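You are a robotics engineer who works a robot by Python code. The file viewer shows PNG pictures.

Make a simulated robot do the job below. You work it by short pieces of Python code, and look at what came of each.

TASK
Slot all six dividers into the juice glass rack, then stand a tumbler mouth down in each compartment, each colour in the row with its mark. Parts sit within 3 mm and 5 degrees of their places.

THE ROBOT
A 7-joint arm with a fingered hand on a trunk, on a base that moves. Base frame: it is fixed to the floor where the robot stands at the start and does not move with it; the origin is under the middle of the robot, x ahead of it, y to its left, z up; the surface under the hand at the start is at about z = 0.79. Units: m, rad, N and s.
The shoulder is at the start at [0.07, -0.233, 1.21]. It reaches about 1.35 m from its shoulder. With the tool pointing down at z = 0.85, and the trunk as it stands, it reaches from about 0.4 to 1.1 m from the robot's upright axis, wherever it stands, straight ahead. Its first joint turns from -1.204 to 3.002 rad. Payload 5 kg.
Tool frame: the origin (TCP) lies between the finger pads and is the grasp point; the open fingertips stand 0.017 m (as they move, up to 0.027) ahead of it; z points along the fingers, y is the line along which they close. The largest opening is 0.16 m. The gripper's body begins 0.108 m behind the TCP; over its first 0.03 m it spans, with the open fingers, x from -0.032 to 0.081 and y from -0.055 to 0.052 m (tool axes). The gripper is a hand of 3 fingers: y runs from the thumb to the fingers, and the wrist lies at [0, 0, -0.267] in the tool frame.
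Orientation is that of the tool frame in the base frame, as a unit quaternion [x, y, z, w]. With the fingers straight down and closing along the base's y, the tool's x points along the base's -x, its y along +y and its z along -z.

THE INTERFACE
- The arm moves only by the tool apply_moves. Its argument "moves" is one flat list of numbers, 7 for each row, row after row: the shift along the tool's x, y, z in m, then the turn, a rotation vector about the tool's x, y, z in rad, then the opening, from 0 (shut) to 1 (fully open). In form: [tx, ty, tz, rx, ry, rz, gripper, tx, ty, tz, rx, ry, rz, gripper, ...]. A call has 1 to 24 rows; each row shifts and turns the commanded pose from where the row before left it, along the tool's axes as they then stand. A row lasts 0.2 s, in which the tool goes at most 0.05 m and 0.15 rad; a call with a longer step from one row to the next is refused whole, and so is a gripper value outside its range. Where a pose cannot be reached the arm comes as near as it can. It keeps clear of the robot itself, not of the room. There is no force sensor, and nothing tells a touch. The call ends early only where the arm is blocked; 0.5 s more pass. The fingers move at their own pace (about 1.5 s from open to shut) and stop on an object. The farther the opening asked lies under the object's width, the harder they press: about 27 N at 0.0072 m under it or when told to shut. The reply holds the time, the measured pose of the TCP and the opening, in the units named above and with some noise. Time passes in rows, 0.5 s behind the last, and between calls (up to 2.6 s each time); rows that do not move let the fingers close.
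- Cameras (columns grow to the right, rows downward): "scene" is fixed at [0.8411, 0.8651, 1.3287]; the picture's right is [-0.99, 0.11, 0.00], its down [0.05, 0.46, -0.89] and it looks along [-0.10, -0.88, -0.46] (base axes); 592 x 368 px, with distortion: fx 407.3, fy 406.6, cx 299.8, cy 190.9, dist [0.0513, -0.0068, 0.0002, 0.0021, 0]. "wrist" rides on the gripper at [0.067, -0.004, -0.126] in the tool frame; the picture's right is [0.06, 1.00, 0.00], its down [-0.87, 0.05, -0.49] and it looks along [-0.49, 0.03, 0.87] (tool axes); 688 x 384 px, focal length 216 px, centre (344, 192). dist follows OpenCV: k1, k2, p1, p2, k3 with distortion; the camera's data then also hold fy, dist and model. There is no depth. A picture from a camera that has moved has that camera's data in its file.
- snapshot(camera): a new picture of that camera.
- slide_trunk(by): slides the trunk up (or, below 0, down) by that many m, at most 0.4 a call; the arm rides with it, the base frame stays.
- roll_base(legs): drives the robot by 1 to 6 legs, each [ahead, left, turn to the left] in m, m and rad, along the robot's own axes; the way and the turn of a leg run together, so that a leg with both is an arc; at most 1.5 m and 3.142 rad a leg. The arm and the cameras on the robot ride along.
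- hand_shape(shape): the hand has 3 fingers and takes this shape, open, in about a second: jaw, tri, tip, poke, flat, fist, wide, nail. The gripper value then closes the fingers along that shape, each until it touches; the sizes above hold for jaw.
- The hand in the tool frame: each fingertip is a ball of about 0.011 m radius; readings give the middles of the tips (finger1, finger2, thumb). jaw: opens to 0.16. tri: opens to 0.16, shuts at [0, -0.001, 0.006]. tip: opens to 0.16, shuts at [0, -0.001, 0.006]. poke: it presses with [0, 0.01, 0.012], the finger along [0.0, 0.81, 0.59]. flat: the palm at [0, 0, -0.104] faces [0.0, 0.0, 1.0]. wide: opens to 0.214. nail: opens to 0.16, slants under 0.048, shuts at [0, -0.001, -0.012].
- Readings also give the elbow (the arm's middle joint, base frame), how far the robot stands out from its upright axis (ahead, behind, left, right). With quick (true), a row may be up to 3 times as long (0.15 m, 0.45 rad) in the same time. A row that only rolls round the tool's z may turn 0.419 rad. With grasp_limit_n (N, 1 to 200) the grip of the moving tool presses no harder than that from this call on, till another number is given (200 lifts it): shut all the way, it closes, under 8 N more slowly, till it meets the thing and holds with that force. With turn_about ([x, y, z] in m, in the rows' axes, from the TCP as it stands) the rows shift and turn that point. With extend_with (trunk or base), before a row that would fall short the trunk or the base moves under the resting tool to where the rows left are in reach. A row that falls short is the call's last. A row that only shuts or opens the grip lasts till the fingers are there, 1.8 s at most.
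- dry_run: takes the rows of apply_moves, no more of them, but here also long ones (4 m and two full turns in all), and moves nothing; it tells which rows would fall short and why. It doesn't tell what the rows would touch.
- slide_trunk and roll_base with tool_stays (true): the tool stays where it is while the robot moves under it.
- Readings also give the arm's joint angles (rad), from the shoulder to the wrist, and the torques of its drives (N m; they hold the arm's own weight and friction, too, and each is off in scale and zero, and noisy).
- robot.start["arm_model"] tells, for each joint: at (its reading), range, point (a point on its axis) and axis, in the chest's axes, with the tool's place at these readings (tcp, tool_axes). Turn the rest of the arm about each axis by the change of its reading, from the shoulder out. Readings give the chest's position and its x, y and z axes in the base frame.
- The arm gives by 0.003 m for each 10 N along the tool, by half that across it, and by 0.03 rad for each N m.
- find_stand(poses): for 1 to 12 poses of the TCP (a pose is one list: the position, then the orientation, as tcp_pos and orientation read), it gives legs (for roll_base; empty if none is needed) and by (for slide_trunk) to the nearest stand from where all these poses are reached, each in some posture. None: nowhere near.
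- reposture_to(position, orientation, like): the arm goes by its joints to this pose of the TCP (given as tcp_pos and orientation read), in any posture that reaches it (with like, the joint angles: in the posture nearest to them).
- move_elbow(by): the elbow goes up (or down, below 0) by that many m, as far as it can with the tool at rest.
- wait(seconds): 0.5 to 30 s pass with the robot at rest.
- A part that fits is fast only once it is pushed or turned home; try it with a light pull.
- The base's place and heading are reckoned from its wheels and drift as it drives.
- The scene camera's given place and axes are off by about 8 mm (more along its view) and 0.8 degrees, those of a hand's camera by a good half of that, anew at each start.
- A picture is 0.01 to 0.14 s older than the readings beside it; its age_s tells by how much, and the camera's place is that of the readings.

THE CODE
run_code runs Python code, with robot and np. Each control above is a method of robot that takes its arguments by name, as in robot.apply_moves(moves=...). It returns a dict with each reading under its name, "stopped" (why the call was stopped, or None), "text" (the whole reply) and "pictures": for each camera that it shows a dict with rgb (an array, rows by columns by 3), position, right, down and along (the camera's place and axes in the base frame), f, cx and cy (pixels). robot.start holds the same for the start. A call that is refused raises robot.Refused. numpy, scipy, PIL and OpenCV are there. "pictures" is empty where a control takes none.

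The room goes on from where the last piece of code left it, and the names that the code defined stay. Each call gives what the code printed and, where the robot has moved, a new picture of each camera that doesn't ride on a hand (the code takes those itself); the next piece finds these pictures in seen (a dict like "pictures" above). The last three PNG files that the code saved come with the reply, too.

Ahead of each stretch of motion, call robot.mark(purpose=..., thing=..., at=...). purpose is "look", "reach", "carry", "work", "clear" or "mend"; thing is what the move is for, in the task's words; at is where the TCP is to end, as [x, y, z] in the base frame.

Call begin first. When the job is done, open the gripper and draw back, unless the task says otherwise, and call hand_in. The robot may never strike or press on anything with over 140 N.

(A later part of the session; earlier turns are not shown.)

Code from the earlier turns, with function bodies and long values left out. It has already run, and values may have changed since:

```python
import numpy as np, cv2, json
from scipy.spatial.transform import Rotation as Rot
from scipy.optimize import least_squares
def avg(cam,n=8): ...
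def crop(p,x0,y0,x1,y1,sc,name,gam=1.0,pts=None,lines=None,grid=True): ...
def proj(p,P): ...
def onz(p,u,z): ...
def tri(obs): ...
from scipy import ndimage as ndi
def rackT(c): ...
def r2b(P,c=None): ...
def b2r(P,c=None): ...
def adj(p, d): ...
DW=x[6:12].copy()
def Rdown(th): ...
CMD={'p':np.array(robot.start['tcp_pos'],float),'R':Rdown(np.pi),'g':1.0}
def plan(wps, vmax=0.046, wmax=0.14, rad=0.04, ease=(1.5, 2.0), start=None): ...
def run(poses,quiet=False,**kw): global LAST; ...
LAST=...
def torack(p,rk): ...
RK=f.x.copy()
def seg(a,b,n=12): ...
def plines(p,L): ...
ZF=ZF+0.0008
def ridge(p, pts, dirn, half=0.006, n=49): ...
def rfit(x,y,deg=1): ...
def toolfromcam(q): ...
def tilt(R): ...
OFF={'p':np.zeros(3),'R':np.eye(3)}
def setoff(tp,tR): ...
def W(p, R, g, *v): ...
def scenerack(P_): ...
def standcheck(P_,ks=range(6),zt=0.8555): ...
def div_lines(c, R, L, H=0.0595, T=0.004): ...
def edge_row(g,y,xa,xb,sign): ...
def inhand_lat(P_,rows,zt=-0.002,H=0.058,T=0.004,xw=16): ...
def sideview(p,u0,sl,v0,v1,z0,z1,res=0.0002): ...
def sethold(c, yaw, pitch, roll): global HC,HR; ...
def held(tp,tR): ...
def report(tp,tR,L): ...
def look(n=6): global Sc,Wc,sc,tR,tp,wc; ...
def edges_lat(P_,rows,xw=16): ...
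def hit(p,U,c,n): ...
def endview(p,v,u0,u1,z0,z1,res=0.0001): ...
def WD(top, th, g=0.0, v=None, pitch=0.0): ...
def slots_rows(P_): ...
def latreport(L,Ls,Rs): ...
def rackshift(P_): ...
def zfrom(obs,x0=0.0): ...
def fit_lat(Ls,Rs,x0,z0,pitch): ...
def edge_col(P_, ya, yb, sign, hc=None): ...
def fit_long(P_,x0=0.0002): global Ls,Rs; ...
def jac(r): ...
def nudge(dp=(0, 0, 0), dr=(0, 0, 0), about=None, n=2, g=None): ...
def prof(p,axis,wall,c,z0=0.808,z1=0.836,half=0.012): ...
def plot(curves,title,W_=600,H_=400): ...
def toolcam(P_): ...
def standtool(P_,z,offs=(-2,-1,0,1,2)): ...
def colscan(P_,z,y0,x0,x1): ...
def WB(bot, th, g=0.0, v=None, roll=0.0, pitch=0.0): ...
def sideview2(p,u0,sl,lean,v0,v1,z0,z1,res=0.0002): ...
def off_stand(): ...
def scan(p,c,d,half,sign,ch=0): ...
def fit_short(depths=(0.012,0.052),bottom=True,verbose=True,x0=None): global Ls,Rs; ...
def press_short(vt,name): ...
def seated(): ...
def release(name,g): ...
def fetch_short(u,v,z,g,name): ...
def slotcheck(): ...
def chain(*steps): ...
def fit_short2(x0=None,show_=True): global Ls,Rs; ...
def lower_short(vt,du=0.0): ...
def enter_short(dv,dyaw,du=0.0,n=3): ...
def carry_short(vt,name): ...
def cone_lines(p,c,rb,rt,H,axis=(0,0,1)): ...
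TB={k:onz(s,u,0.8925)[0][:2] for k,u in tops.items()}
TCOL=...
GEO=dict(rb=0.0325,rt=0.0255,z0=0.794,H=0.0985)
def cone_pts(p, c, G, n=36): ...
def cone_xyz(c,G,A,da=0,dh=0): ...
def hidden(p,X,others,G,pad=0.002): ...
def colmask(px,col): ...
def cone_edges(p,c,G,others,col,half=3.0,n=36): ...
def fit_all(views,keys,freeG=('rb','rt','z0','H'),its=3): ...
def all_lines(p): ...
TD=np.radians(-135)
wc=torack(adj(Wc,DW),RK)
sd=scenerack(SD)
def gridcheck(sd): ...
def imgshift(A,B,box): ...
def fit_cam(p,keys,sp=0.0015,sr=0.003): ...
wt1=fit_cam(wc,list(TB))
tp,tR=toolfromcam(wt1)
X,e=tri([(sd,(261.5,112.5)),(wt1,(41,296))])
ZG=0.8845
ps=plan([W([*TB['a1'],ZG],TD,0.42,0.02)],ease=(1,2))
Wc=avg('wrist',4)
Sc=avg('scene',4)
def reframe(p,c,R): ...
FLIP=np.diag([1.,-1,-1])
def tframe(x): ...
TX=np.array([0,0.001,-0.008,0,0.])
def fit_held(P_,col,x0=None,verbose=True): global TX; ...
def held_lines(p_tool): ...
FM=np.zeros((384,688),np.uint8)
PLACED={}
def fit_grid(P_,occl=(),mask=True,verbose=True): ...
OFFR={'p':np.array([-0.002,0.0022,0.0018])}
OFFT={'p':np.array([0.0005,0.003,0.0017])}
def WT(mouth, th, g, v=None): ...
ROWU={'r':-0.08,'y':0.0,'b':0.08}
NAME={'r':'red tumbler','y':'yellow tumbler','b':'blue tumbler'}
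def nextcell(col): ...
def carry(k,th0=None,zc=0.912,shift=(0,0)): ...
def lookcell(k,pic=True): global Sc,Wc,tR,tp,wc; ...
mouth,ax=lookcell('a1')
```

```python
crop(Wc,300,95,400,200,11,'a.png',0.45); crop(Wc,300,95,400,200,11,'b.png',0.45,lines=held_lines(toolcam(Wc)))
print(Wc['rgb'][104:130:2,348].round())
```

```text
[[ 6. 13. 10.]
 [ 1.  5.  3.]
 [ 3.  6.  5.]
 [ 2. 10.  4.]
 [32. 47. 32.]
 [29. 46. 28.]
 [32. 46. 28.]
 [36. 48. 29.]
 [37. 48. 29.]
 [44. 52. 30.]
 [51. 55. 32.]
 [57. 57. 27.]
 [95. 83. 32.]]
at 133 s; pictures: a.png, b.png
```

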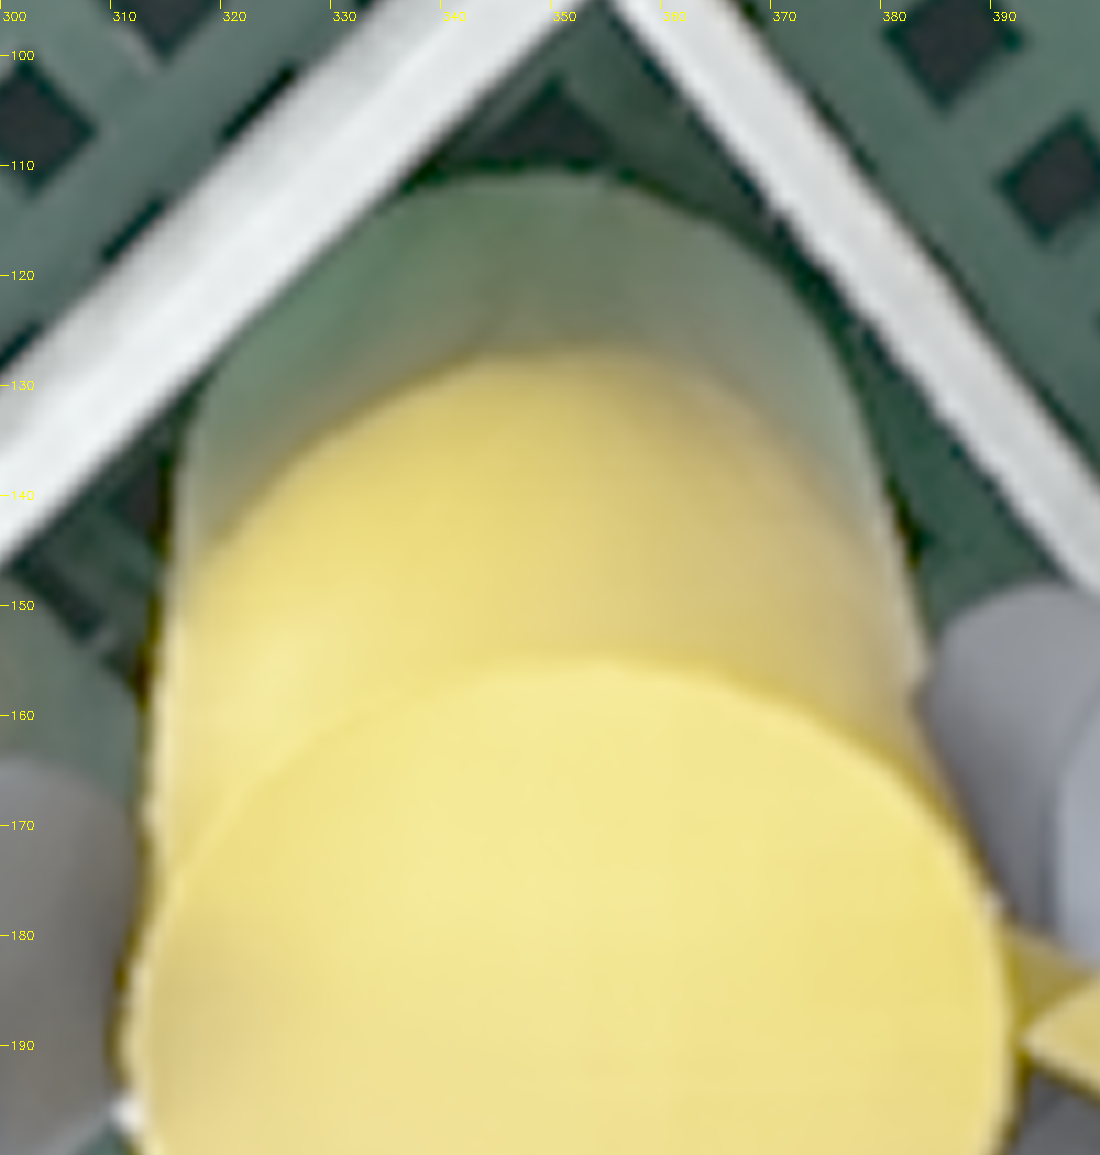

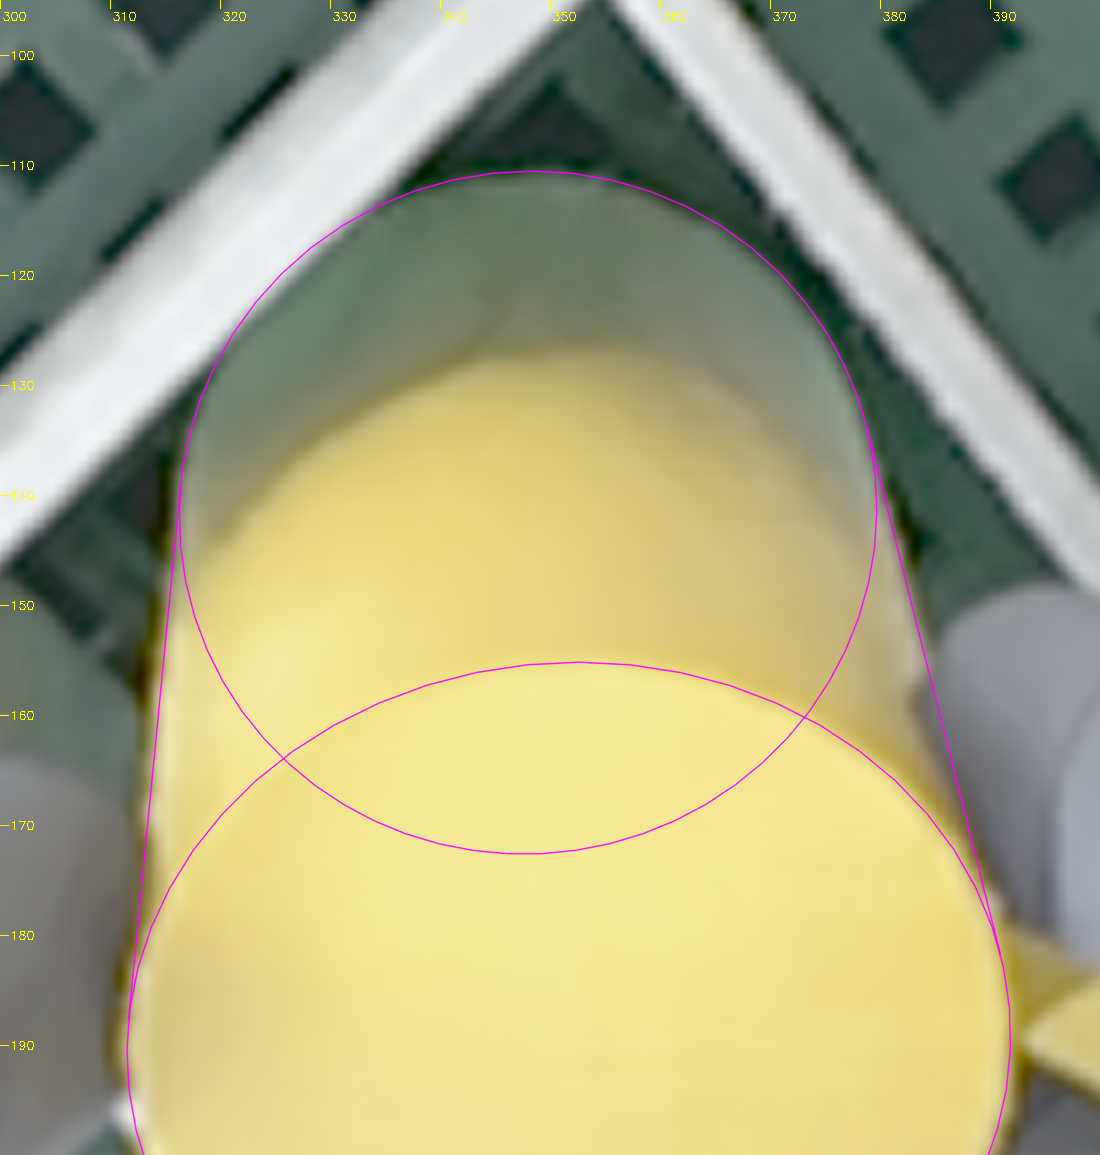

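```python
def nextcell(col):
    v=0.16-0.08*sum(TCOL[k]==col for k in PLACED); u=ROWU[col]
    return np.array([u+0.0004*np.sign(u),v+(0.0004*np.sign(v) if abs(v)>0.15 else 0)])
def setdown(k,mouth,ax):
    cell=nextcell(TCOL[k]); d=cell-(mouth[:2]+ax[:2]*0.01); assert np.linalg.norm(d)<0.005 and mouth[2]-ZF<0.008,(d,mouth)
    o=tp-b2r(CMD['p'])[0]; OFFR['p']=0.6*OFFR['p']+0.4*o; print('OFF rack',(o*1e3).round(1))
    run(chain(dict(dp=[d[0],d[1],-0.0005],n=1),dict(dp=[0,0,ZF-mouth[2]-0.0008],n=1)),quiet=True)
    robot.mark(purpose='clear',thing=NAME[TCOL[k]],at=[float(v) for v in CMD['p']+[0,0,0.06]])
    run([(CMD['p'],CMD['R'],0.39)],quiet=True); PLACED[k]=cell
    # where it stands now, seen with the hand open and at rest
    global Wc,wc
    Wc=avg('wrist',3); keep=TX.copy(); fit_held(Wc,TCOL[k],verbose=False); wc,O=fit_grid(Wc,[np.r_[c,ZF] for c in PLACED.values()],verbose=False); t_,R_=toolfromcam(wc)
    top=t_+R_@TX[:3]; FINAL[k]=top; print(k,'released: top off cell mm',((top-np.r_[cell,ZF+GEO['H']])*1e3).round(1))
FINAL={}
THK={'c1':-160,'c2':-160,'c3':-155,'c4':-150,'c5':-150}
def clearance(k,th):
    R=Rdown(th); c=np.r_[TB[k],ZG]-R@[0,0.0028,0]; worst=1
    S=[([sx*0.015,0.0434,0.006],0.0105) for sx in (-1,1)]+[([sx*0.015,0.05,-0.008],0.011) for sx in (-1,1)]+[([0,-0.0448,0.004],0.012),([0,-0.048,-0.008],0.0125)]
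    for j in TB:
        if j==k or j in PLACED: continue
        for p_,r_ in S: worst=min(worst,np.linalg.norm((c+R@p_)[:2]-TB[j])-0.026-r_)
    B=[[sx*0.03,0.078,-0.05] for sx in (-1,1)]+[[sx*0.016,-0.084,-0.055] for sx in (-1,1)]+[[-0.052,0,-0.12],[-0.035,-0.057,-0.12],[-0.035,0.055,-0.12]]
    return round(worst*1e3,1),round((0.282-max((c+R@b)[0] for b in B))*1e3,1)
def pick(k):
    global Wc,Sc,TX
    th=np.radians(THK.get(k,-135)); cl=clearance(k,th); print(k,'clearance to tumblers, shelf',cl); assert min(cl)>7
    xy=TB[k]-(Rdown(th)@[0,0.0028,0])[:2]
    robot.mark(purpose='reach',thing=NAME[TCOL[k]],at=[float(v) for v in r2b([*xy,ZG])[0]])
    up=(CMD['p']+[0,0,0.068],CMD['R'],0.39,0.03); OFF['p']=OFFT['p'].copy(); OFF['R']=np.eye(3)
    ps=plan([up,W([*xy,0.955],th,0.42,0.048),W([*xy,ZG],th,0.42,0.026)],rad=[0.03,0.03],ease=(1.5,2.2)); print('rows',len(ps)+1)
    run(ps,quiet=True)
    Wc=avg('wrist',2); TX=np.array([0,0.0028,-0.008,0,0.]); n=fit_held(Wc,TCOL[k]); assert n>50 and np.linalg.norm(TX[:2]-[0,0.0028])<0.006,TX
    e=Rdown(th)@(TX[:3]-[0,0.0028,-0.008]); OFFT['p']=OFFT['p']-0.4*e
    run([(CMD['p'],CMD['R'],0.22)])
    Wc=avg('wrist',3); n=fit_held(Wc,TCOL[k]); assert n>50 and np.linalg.norm(TX[:2])<0.006 and np.linalg.norm(TX[3:])<0.05 and 0.038<LAST['gripper_width']<0.048,TX
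setdown('a1',mouth,ax)
pick('b1'); crop(Wc,0,0,688,384,1.5,'c.png',0.9,lines=held_lines(toolcam(Wc)))
carry('b1'); mouth,ax=lookcell('b1'); crop(Sc,195,190,400,368,5,'b.png',0.7)
```

```text
OFF rack [-1.8  2.5 -0.1]
a1 released: top off cell mm [1.3 0.9 1. ]
b1 clearance to tumblers, shelf (np.float64(25.5), np.float64(90.2))
rows 22
in hand top [-0.2  2.8 -8.1] tilt mrad [-3. -3.] mouth [-0.5  3.  90.9] n 130 med px 0.18
t 142.0 stop None tcp [ 0.6976 -0.2747  0.8849] rack [ 0.1203 -0.5192  0.8849] err mm [0.1 1.1 2.1] mrad [-2.4  1.5  5. ] w 0.0435 
  q [1.613, 1.47, -2.119, 1.831, -1.08, -0.131, 0.12] tq [21.0, -4.18, 13.01, 0.38, 0.2, 0.48, -0.25] base [0.0277, 0.2481, 0.26]
in hand top [-0.3  3.4 -8.7] tilt mrad [ 4. -8.] mouth [-1.1  3.  90.3] n 130 med px 0.18
rows 22
t 147.6 stop None tcp [0.7751 0.3275 0.8901] rack [0.0042 0.0768 0.8901] err mm [0.8 1.6 1.4] mrad [1.9 0.1 3. ] w 0.0426 
  q [1.517, 0.487, -1.974, 1.681, -1.148, -0.089, 0.974] tq [52.96, -2.16, 13.71, 0.19, 0.5, 0.44, -0.03] base [0.0276, 0.2481, 0.26]
in hand top [-0.6  3.1 -8.7] tilt mrad [7. 4.] mouth [-0.1  2.3 90.2] n 83 med px 0.17
grid pts 31 44 med mm 0.11 cam shift [ 0.5 -0.4  0.6] [ 1.5 -3.  -0.2]
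b1 mouth off cell mm [ 0.6 -0.6  2.9] lean mrad [8. 8.]
at 148 s; pictures: scene, c.png, a.png, b.png
```

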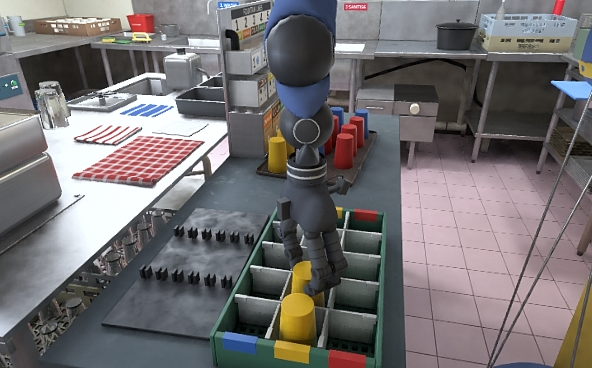

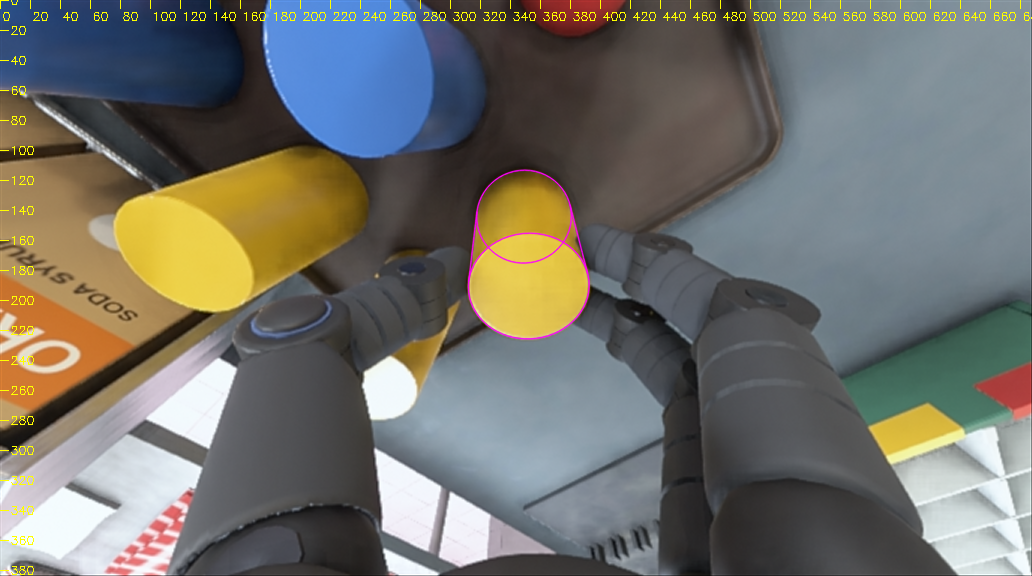

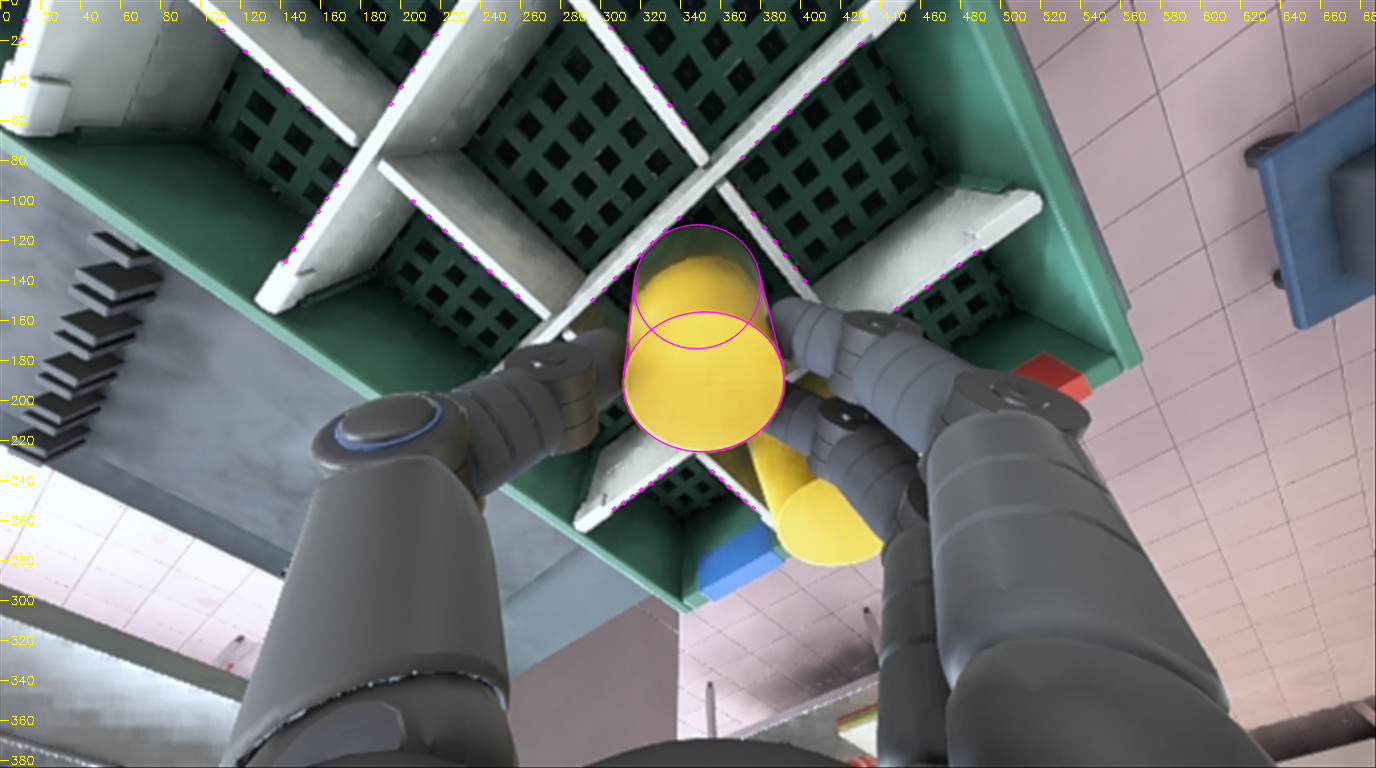

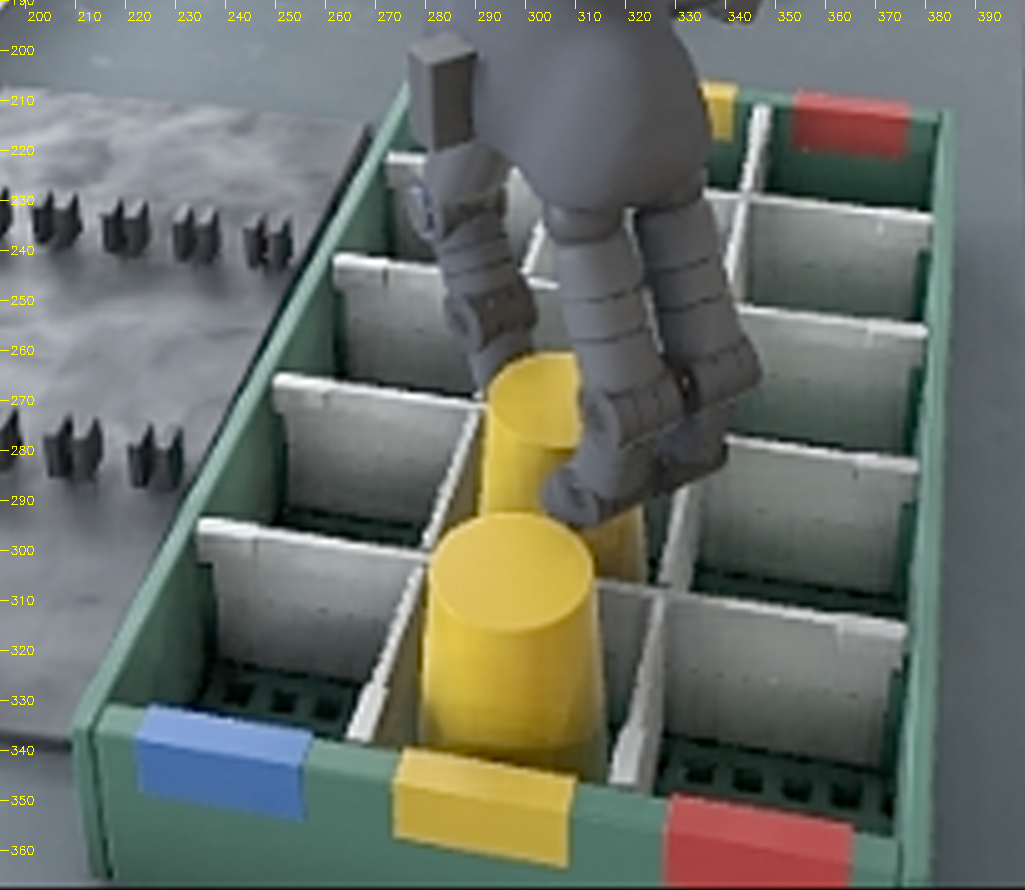

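```python
setdown('b1',mouth,ax); pick('c1'); carry('c1'); mouth,ax=lookcell('c1'); crop(Sc,195,190,400,368,5,'b.png',0.7)
```

```text
OFF rack [-0.9  2.6  0.5]
b1 released: top off cell mm [ 1.2 -0.   1.2]
c1 clearance to tumblers, shelf (np.float64(7.7), np.float64(15.0))
rows 21
in hand top [-1.8  1.4 -8.1] tilt mrad [-1. -4.] mouth [-2.1  1.5 90.8] n 115 med px 0.18
t 155.4 stop None tcp [ 0.7843 -0.315   0.886 ] rack [ 0.2153 -0.5301  0.886 ] err mm [1.3 0.7 3.2] mrad [-0.1  4.   1.2] w 0.0427 
  q [1.597, 1.367, -2.101, 1.592, -1.068, -0.009, 0.449] tq [26.71, -3.53, 13.03, -1.23, 0.29, 0.64, -0.18] base [0.0277, 0.2481, 0.26]
in hand top [-1.5  2.2 -8.1] tilt mrad [ 3. -2.] mouth [-1.7  1.9 90.8] n 114 med px 0.18
rows 22
t 160.3 stop None tcp [0.7465 0.2508 0.8915] rack [ 0.0012 -0.005   0.8915] err mm [-0.7  0.3  2. ] mrad [-0.1  5.6  3. ] w 0.0425 
  q [1.513, 0.628, -1.977, 1.819, -1.152, -0.147, 0.956] tq [48.5, -1.74, 14.03, 0.06, 0.23, 0.34, -0.22] base [0.0276, 0.2481, 0.26]
in hand top [-1.7  2.1 -8.5] tilt mrad [3. 4.] mouth [-1.3  1.9 90.5] n 85 med px 0.2
grid pts 35 49 med mm 0.1 cam shift [ 1.3 -0.3  0.1] [ 1.8  0.  -0.3]
c1 mouth off cell mm [-1.1 -1.3  3.6] lean mrad [13.  3.]
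at 160 s; pictures: scene, a.png, b.png
```

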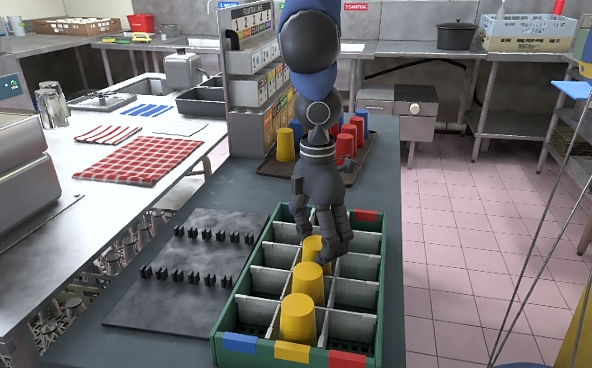

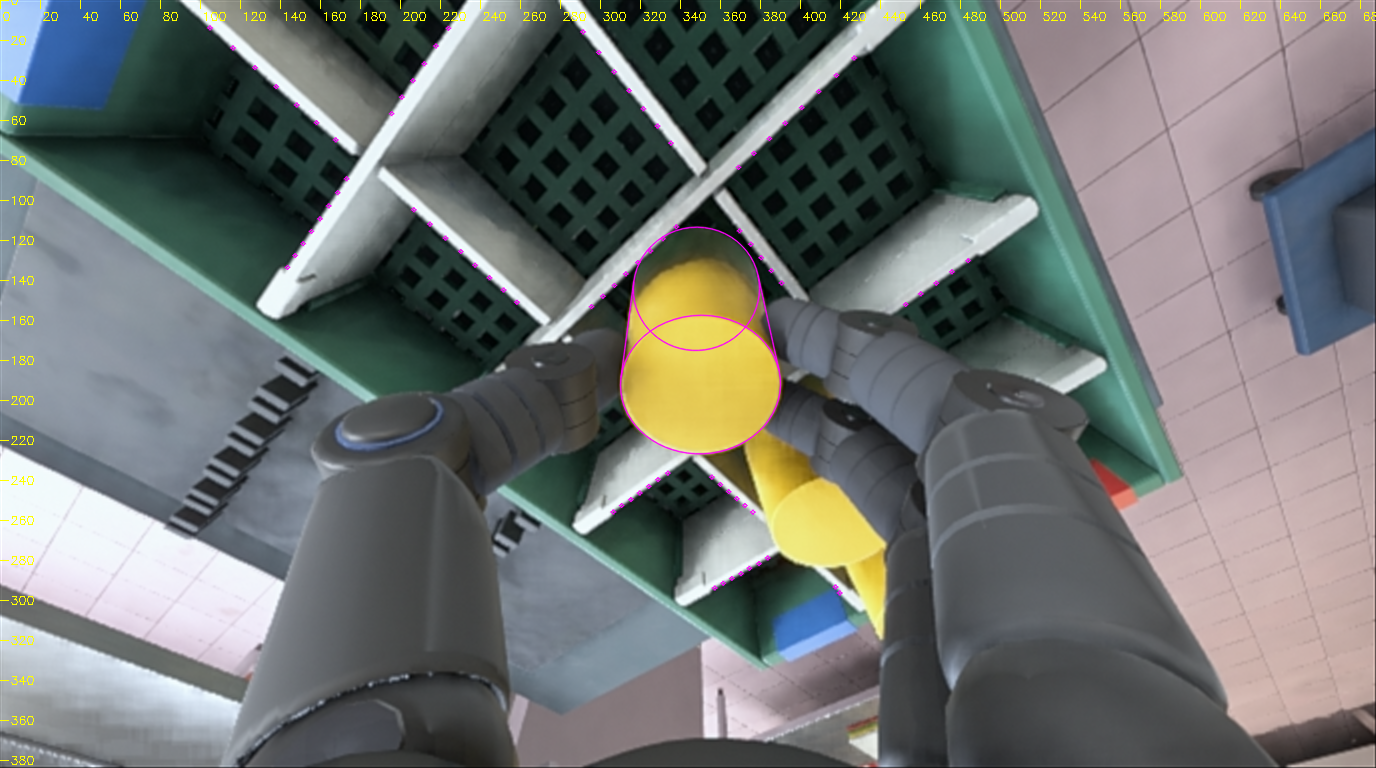

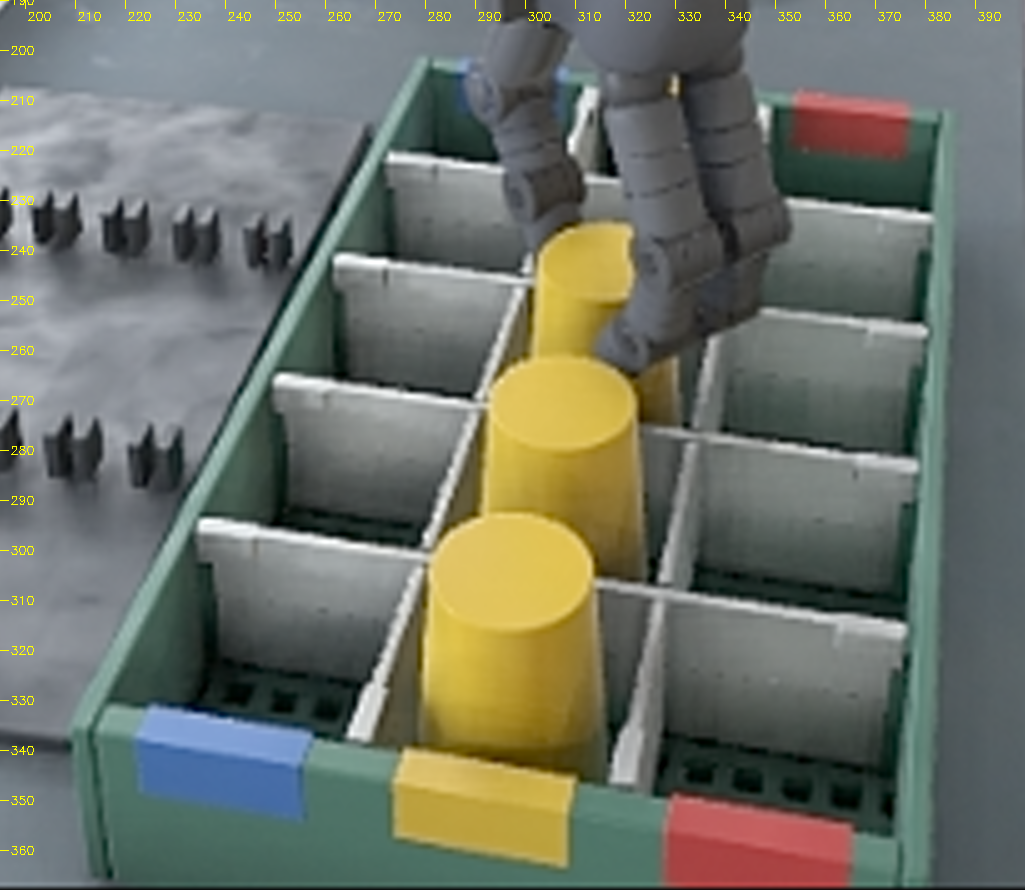

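```python
setdown('c1',mouth,ax); pick('a2'); carry('a2'); mouth,ax=lookcell('a2'); crop(Sc,195,190,400,368,5,'b.png',0.7)
```

```text
OFF rack [-1.5  1.3  0.6]
c1 released: top off cell mm [1.5 0.1 1.8]
a2 clearance to tumblers, shelf (np.float64(26.3), np.float64(195.6))
rows 20
in hand top [-1.   4.2 -6.6] tilt mrad [0. 2.] mouth [-0.9  4.2 92.3] n 126 med px 0.19
t 167.7 stop None tcp [ 0.5723 -0.3221  0.8864] rack [ 0.0163 -0.6036  0.8864] err mm [0.2 0.  3.5] mrad [1.5 2.4 5.5] w 0.0422 
  q [1.632, 1.714, -2.164, 1.993, -1.082, -0.223, 0.016] tq [8.88, -5.83, 13.23, 2.86, 0.14, 0.33, -0.13] base [0.0277, 0.2481, 0.26]
in hand top [-0.2  3.4 -6.9] tilt mrad [ 7. -1.] mouth [-0.2  2.7 92.1] n 126 med px 0.19
rows 26
t 174.0 stop None tcp [0.7226 0.4312 0.8943] rack [-0.0782  0.1587  0.8943] err mm [-0.6  3.2  3.5] mrad [2.1 4.2 3. ] w 0.0419 
  q [1.511, 0.316, -1.988, 1.66, -1.134, -0.091, 1.124] tq [52.88, -3.01, 13.06, 0.77, 0.25, 0.39, -0.22] base [0.0277, 0.2481, 0.26]
in hand top [-0.5  3.3 -6.8] tilt mrad [13. 16.] mouth [ 1.1  2.1 92.1] n 77 med px 0.19
grid pts 15 25 med mm 0.09 cam shift [-0.  -0.9 -1.1] [ 0.2  0.1 -1.2]
a2 mouth off cell mm [-0.5 -0.9  3.9] lean mrad [13. 13.]
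at 174 s; pictures: scene, a.png, b.png
```

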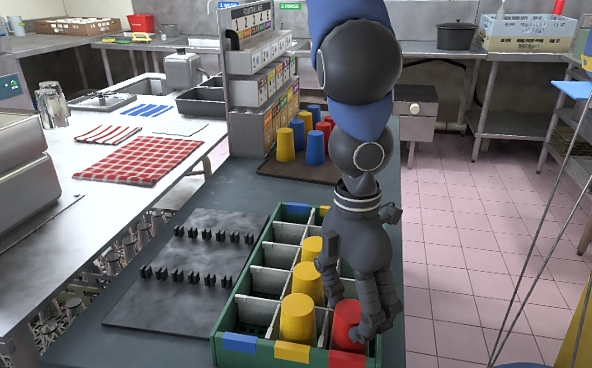

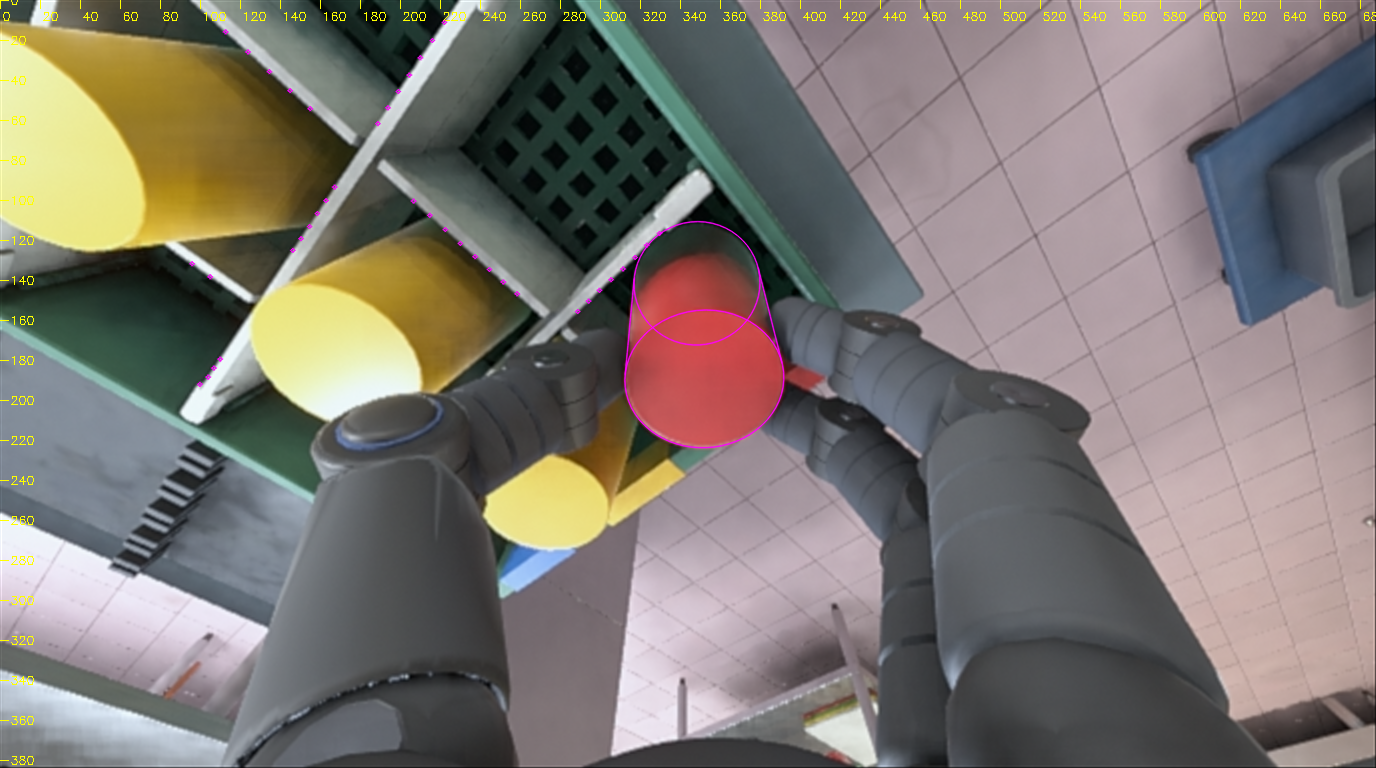

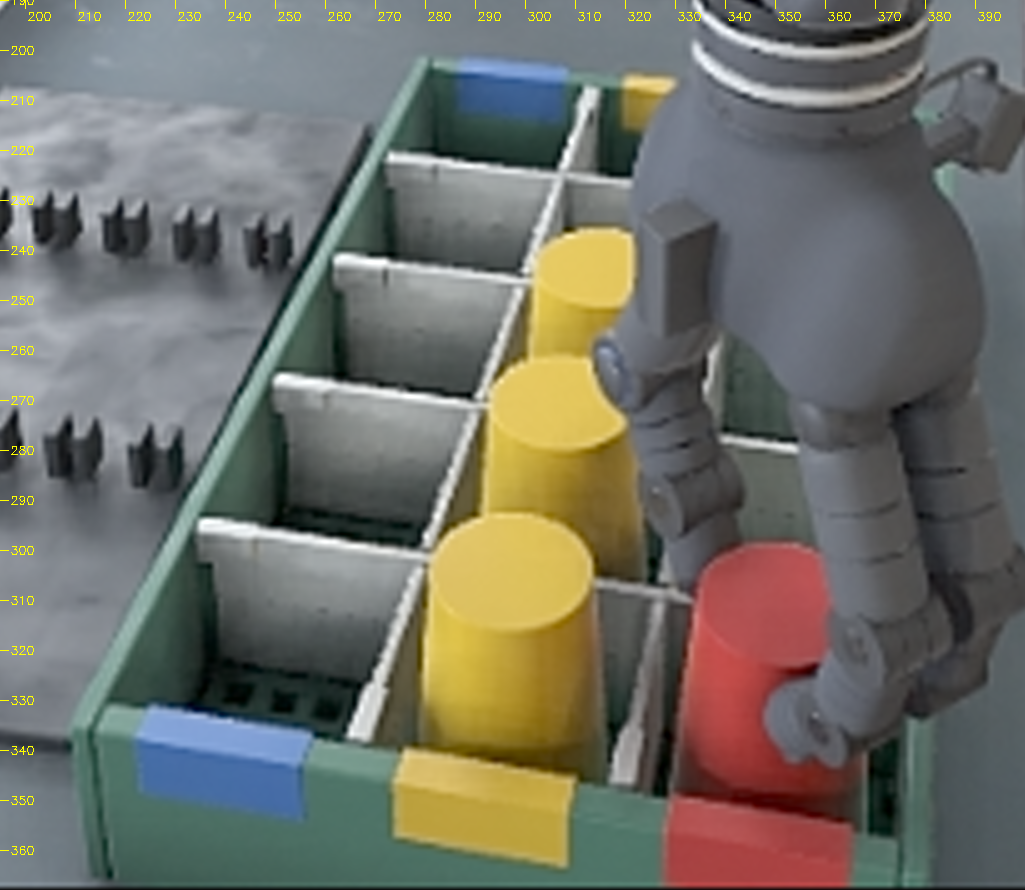

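```python
def fit_placed(p,k,others,halves=(2.5,1.5,1.2),free=False):
    c0=np.r_[PLACED[k],ZF]; x=np.zeros(3)
    for half in halves:
        A,q,nn=cone_edges(p,c0+x,GEO,others,TCOL[k],half=half,n=72)
        if len(A)<8: return None,len(A)
        keep=A[:,1]>0.62; A,q,nn=A[keep],q[keep],nn[keep]
        f=least_squares(lambda y:np.r_[((proj(p,cone_xyz(c0+y,GEO,A))-q)*nn).sum(1)/0.3,y/[.01,.01,.003 if free else .0001]],x,loss='cauchy',f_scale=1.5,x_scale=.001); x=f.x
    return x,len(A)
S8=avg('scene',8); sd=scenerack(S8); gridcheck(sd)
for k in PLACED:
    x,n=fit_placed(sd,k,[np.r_[PLACED[j],ZF] for j in PLACED if j!=k]); print(k,(x*1e3).round(1),n)
# and in the wrist picture
for k in PLACED:
    x,n=fit_placed(wc,k,[np.r_[PLACED[j],ZF] for j in PLACED if j!=k],halves=(5,3,2),free=True); print('wrist',k,None if x is None else (x*1e3).round(1),n)
```

```text
short -0.12 top height error at ends mm [0.4 0.5]
short -0.04 top height error at ends mm [-0.2  0.2]
short 0.04 top height error at ends mm [0.4 0.5]
short 0.12 top height error at ends mm [0.1 0.3]
long -0.04 [-0.5 -1. ]
long 0.04 [0.  0.5]
a1 [ 1.9 -0.3  0. ] 74
b1 [ 2.3 -1.3  0. ] 55
c1 [ 2.6 -1.1  0. ] 41
wrist a1 [1.2 0.9 1. ] 36
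wrist b1 [ 1.5 -0.2  0.6] 43
wrist c1 [2.3 0.3 0.5] 42
at 174 s; pictures: none, as the robot has not moved
```

```python
BIAS=np.array([0.0007,-0.0003]); VIEWS={}
def setdown(k,mouth,ax):
    global Wc,wc
    cell=nextcell(TCOL[k]); d=cell-(mouth[:2]+ax[:2]*0.09+BIAS); assert np.linalg.norm(d)<0.005 and mouth[2]-ZF<0.008,(d,mouth)
    o=tp-b2r(CMD['p'])[0]; o[:2]+=BIAS+0.09*ax[:2]*0.5; OFFR['p']=0.6*OFFR['p']+0.4*o; print('shift',(d*1e3).round(1),'OFF rack',(o*1e3).round(1))
    run(chain(dict(dp=[d[0],d[1],-0.0005],n=1),dict(dp=[0,0,ZF-mouth[2]-0.0008],n=1)),quiet=True)
    robot.mark(purpose='clear',thing=NAME[TCOL[k]],at=[float(v) for v in CMD['p']+[0,0,0.06]])
    run([(CMD['p'],CMD['R'],0.39)],quiet=True); PLACED[k]=cell
    Wc=avg('wrist',3); fit_held(Wc,TCOL[k],verbose=False); wc,O=fit_grid(Wc,[np.r_[c,ZF] for c in PLACED.values()],verbose=False); t_,R_=toolfromcam(wc)
    top=t_+R_@TX[:3]; FINAL[k]=top; VIEWS[k]=(wc,list(PLACED)); print(k,'released: top off cell mm',((top-np.r_[cell,ZF+GEO['H']])*1e3).round(1))
setdown('a2',mouth,ax); pick('b2'); carry('b2'); mouth,ax=lookcell('b2'); crop(Sc,195,190,400,368,5,'b.png',0.7)
```

```text
shift [-1.3 -0. ] OFF rack [0.1 2.5 1.2]
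a2 released: top off cell mm [-0.4  0.4  1. ]
b2 clearance to tumblers, shelf (np.float64(33.5), np.float64(100.3))
rows 24
in hand top [ 3.3  2.2 -8.2] tilt mrad [4. 2.] mouth [ 3.5  1.8 90.7] n 129 med px 0.2
t 182.3 stop None tcp [ 0.6623 -0.3584  0.8849] rack [ 0.1131 -0.6097  0.8849] err mm [2.7 2.5 2.6] mrad [5.8 1.4 3. ] w 0.0422 
  q [1.463, 1.595, -1.974, 1.785, -1.066, -0.103, -0.049] tq [14.45, 2.8, 12.4, 0.06, 0.43, 0.54, -0.35] base [0.0277, 0.2481, 0.26]
in hand top [ 4.   3.4 -8.6] tilt mrad [20. -3.] mouth [ 3.7  1.4 90.3] n 129 med px 0.2
rows 26
t 189.0 stop None tcp [0.8791 0.3821 0.8908] rack [0.0858 0.1614 0.8908] err mm [0.3 2.7 1.9] mrad [0.4 4.7 1.1] w 0.0415 
  q [1.51, 0.354, -1.962, 1.344, -1.141, 0.047, 0.801] tq [59.46, -2.48, 12.62, -2.43, 0.28, 0.57, -0.25] base [0.0277, 0.2481, 0.26]
in hand top [ 3.4  3.2 -8.3] tilt mrad [22. 14.] mouth [ 4.8  1.  90.6] n 90 med px 0.21
grid pts 13 17 med mm 0.01 cam shift [ 0.8 -1.1 -1.7] [ 0.1 -0.2  0.1]
b2 mouth off cell mm [-0.4  0.6  2.3] lean mrad [16. 11.]
at 189 s; pictures: scene, a.png, b.png
```

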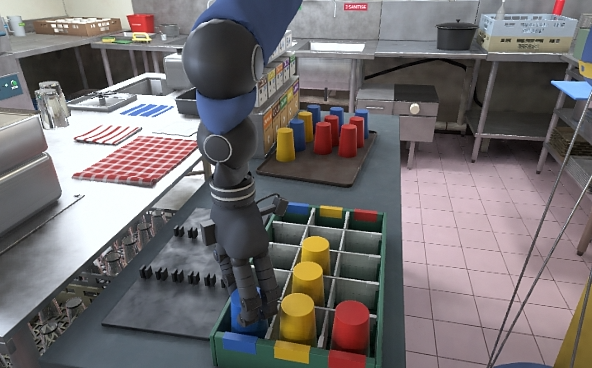

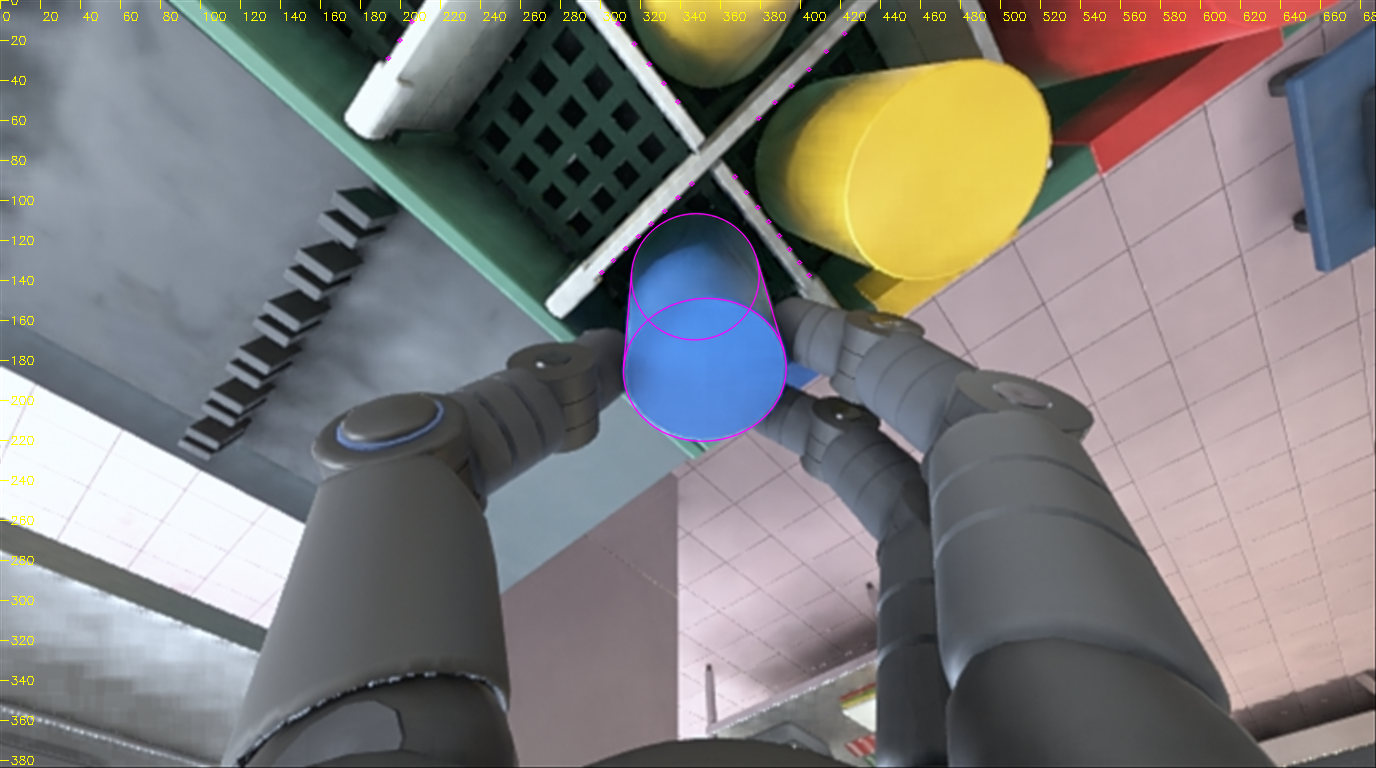

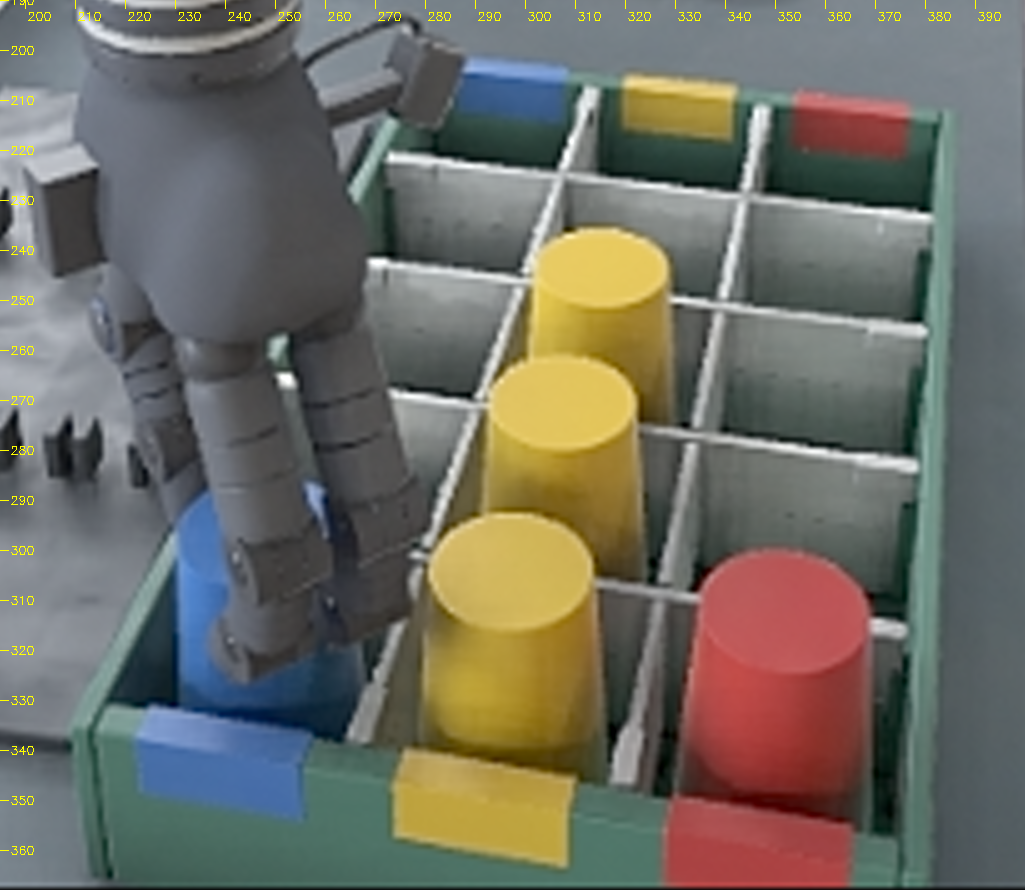

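```python
setdown('b2',mouth,ax); pick('c2'); carry('c2'); mouth,ax=lookcell('c2'); crop(Sc,195,190,400,368,5,'b.png',0.7)
def survey(p,sd=None,skip=None):
    for k in PLACED:
        oth=[np.r_[PLACED[j],ZF] for j in PLACED if j!=k]+([] if skip is None else [skip])
        x,n=fit_placed(p,k,oth,halves=(5,3,2),free=True)
        if x is not None and n>20: print('  wrist',k,(x*1e3).round(1),n)
survey(wc,skip=mouth)
```

```text
shift [-1.7 -1.3] OFF rack [1.1 3.9 0. ]
b2 released: top off cell mm [-1.4 -0.9  1.4]
c2 clearance to tumblers, shelf (np.float64(21.3), np.float64(18.1))
rows 24
in hand top [ 0.1  1.  -9.2] tilt mrad [ 4. -2.] mouth [-0.1  0.6 89.8] n 119 med px 0.19
t 197.9 stop None tcp [ 0.7532 -0.3977  0.8845] rack [ 0.2118 -0.6184  0.8845] err mm [1.5 2.3 2.1] mrad [1.9 4.  3.2] w 0.0419 
  q [1.599, 1.461, -2.114, 1.532, -1.059, 0.019, 0.3] tq [21.29, -4.9, 12.5, -2.64, 0.2, 0.49, -0.27] base [0.0276, 0.2481, 0.26]
in hand top [ 0.8  3.  -9.5] tilt mrad [15. -3.] mouth [ 0.6  1.5 89.4] n 120 med px 0.17
rows 22
t 202.9 stop None tcp [0.7227 0.1778 0.8893] rack [ 0.0016 -0.0818  0.8893] err mm [-0.2  2.7  1. ] mrad [7.1 3.6 5.4] w 0.0415 
  q [1.532, 0.768, -2.021, 1.925, -1.115, -0.175, 0.906] tq [45.28, -1.93, 12.82, 0.5, 0.38, 0.49, -0.21] base [0.0276, 0.2481, 0.26]
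in hand top [ 0.8  3.3 -9.7] tilt mrad [20.  2.] mouth [ 1.1  1.3 89.3] n 86 med px 0.19
grid pts 31 43 med mm 0.09 cam shift [ 0.2  0.3 -0.3] [0.2 0.1 2.1]
c2 mouth off cell mm [-2.8 -0.3  4.5] lean mrad [6. 1.]
  wrist c1 [ 1.  -1.5  2.7] 40
  wrist b2 [-1.4 -0.7  1.2] 23
at 203 s; pictures: scene, a.png, b.png
```

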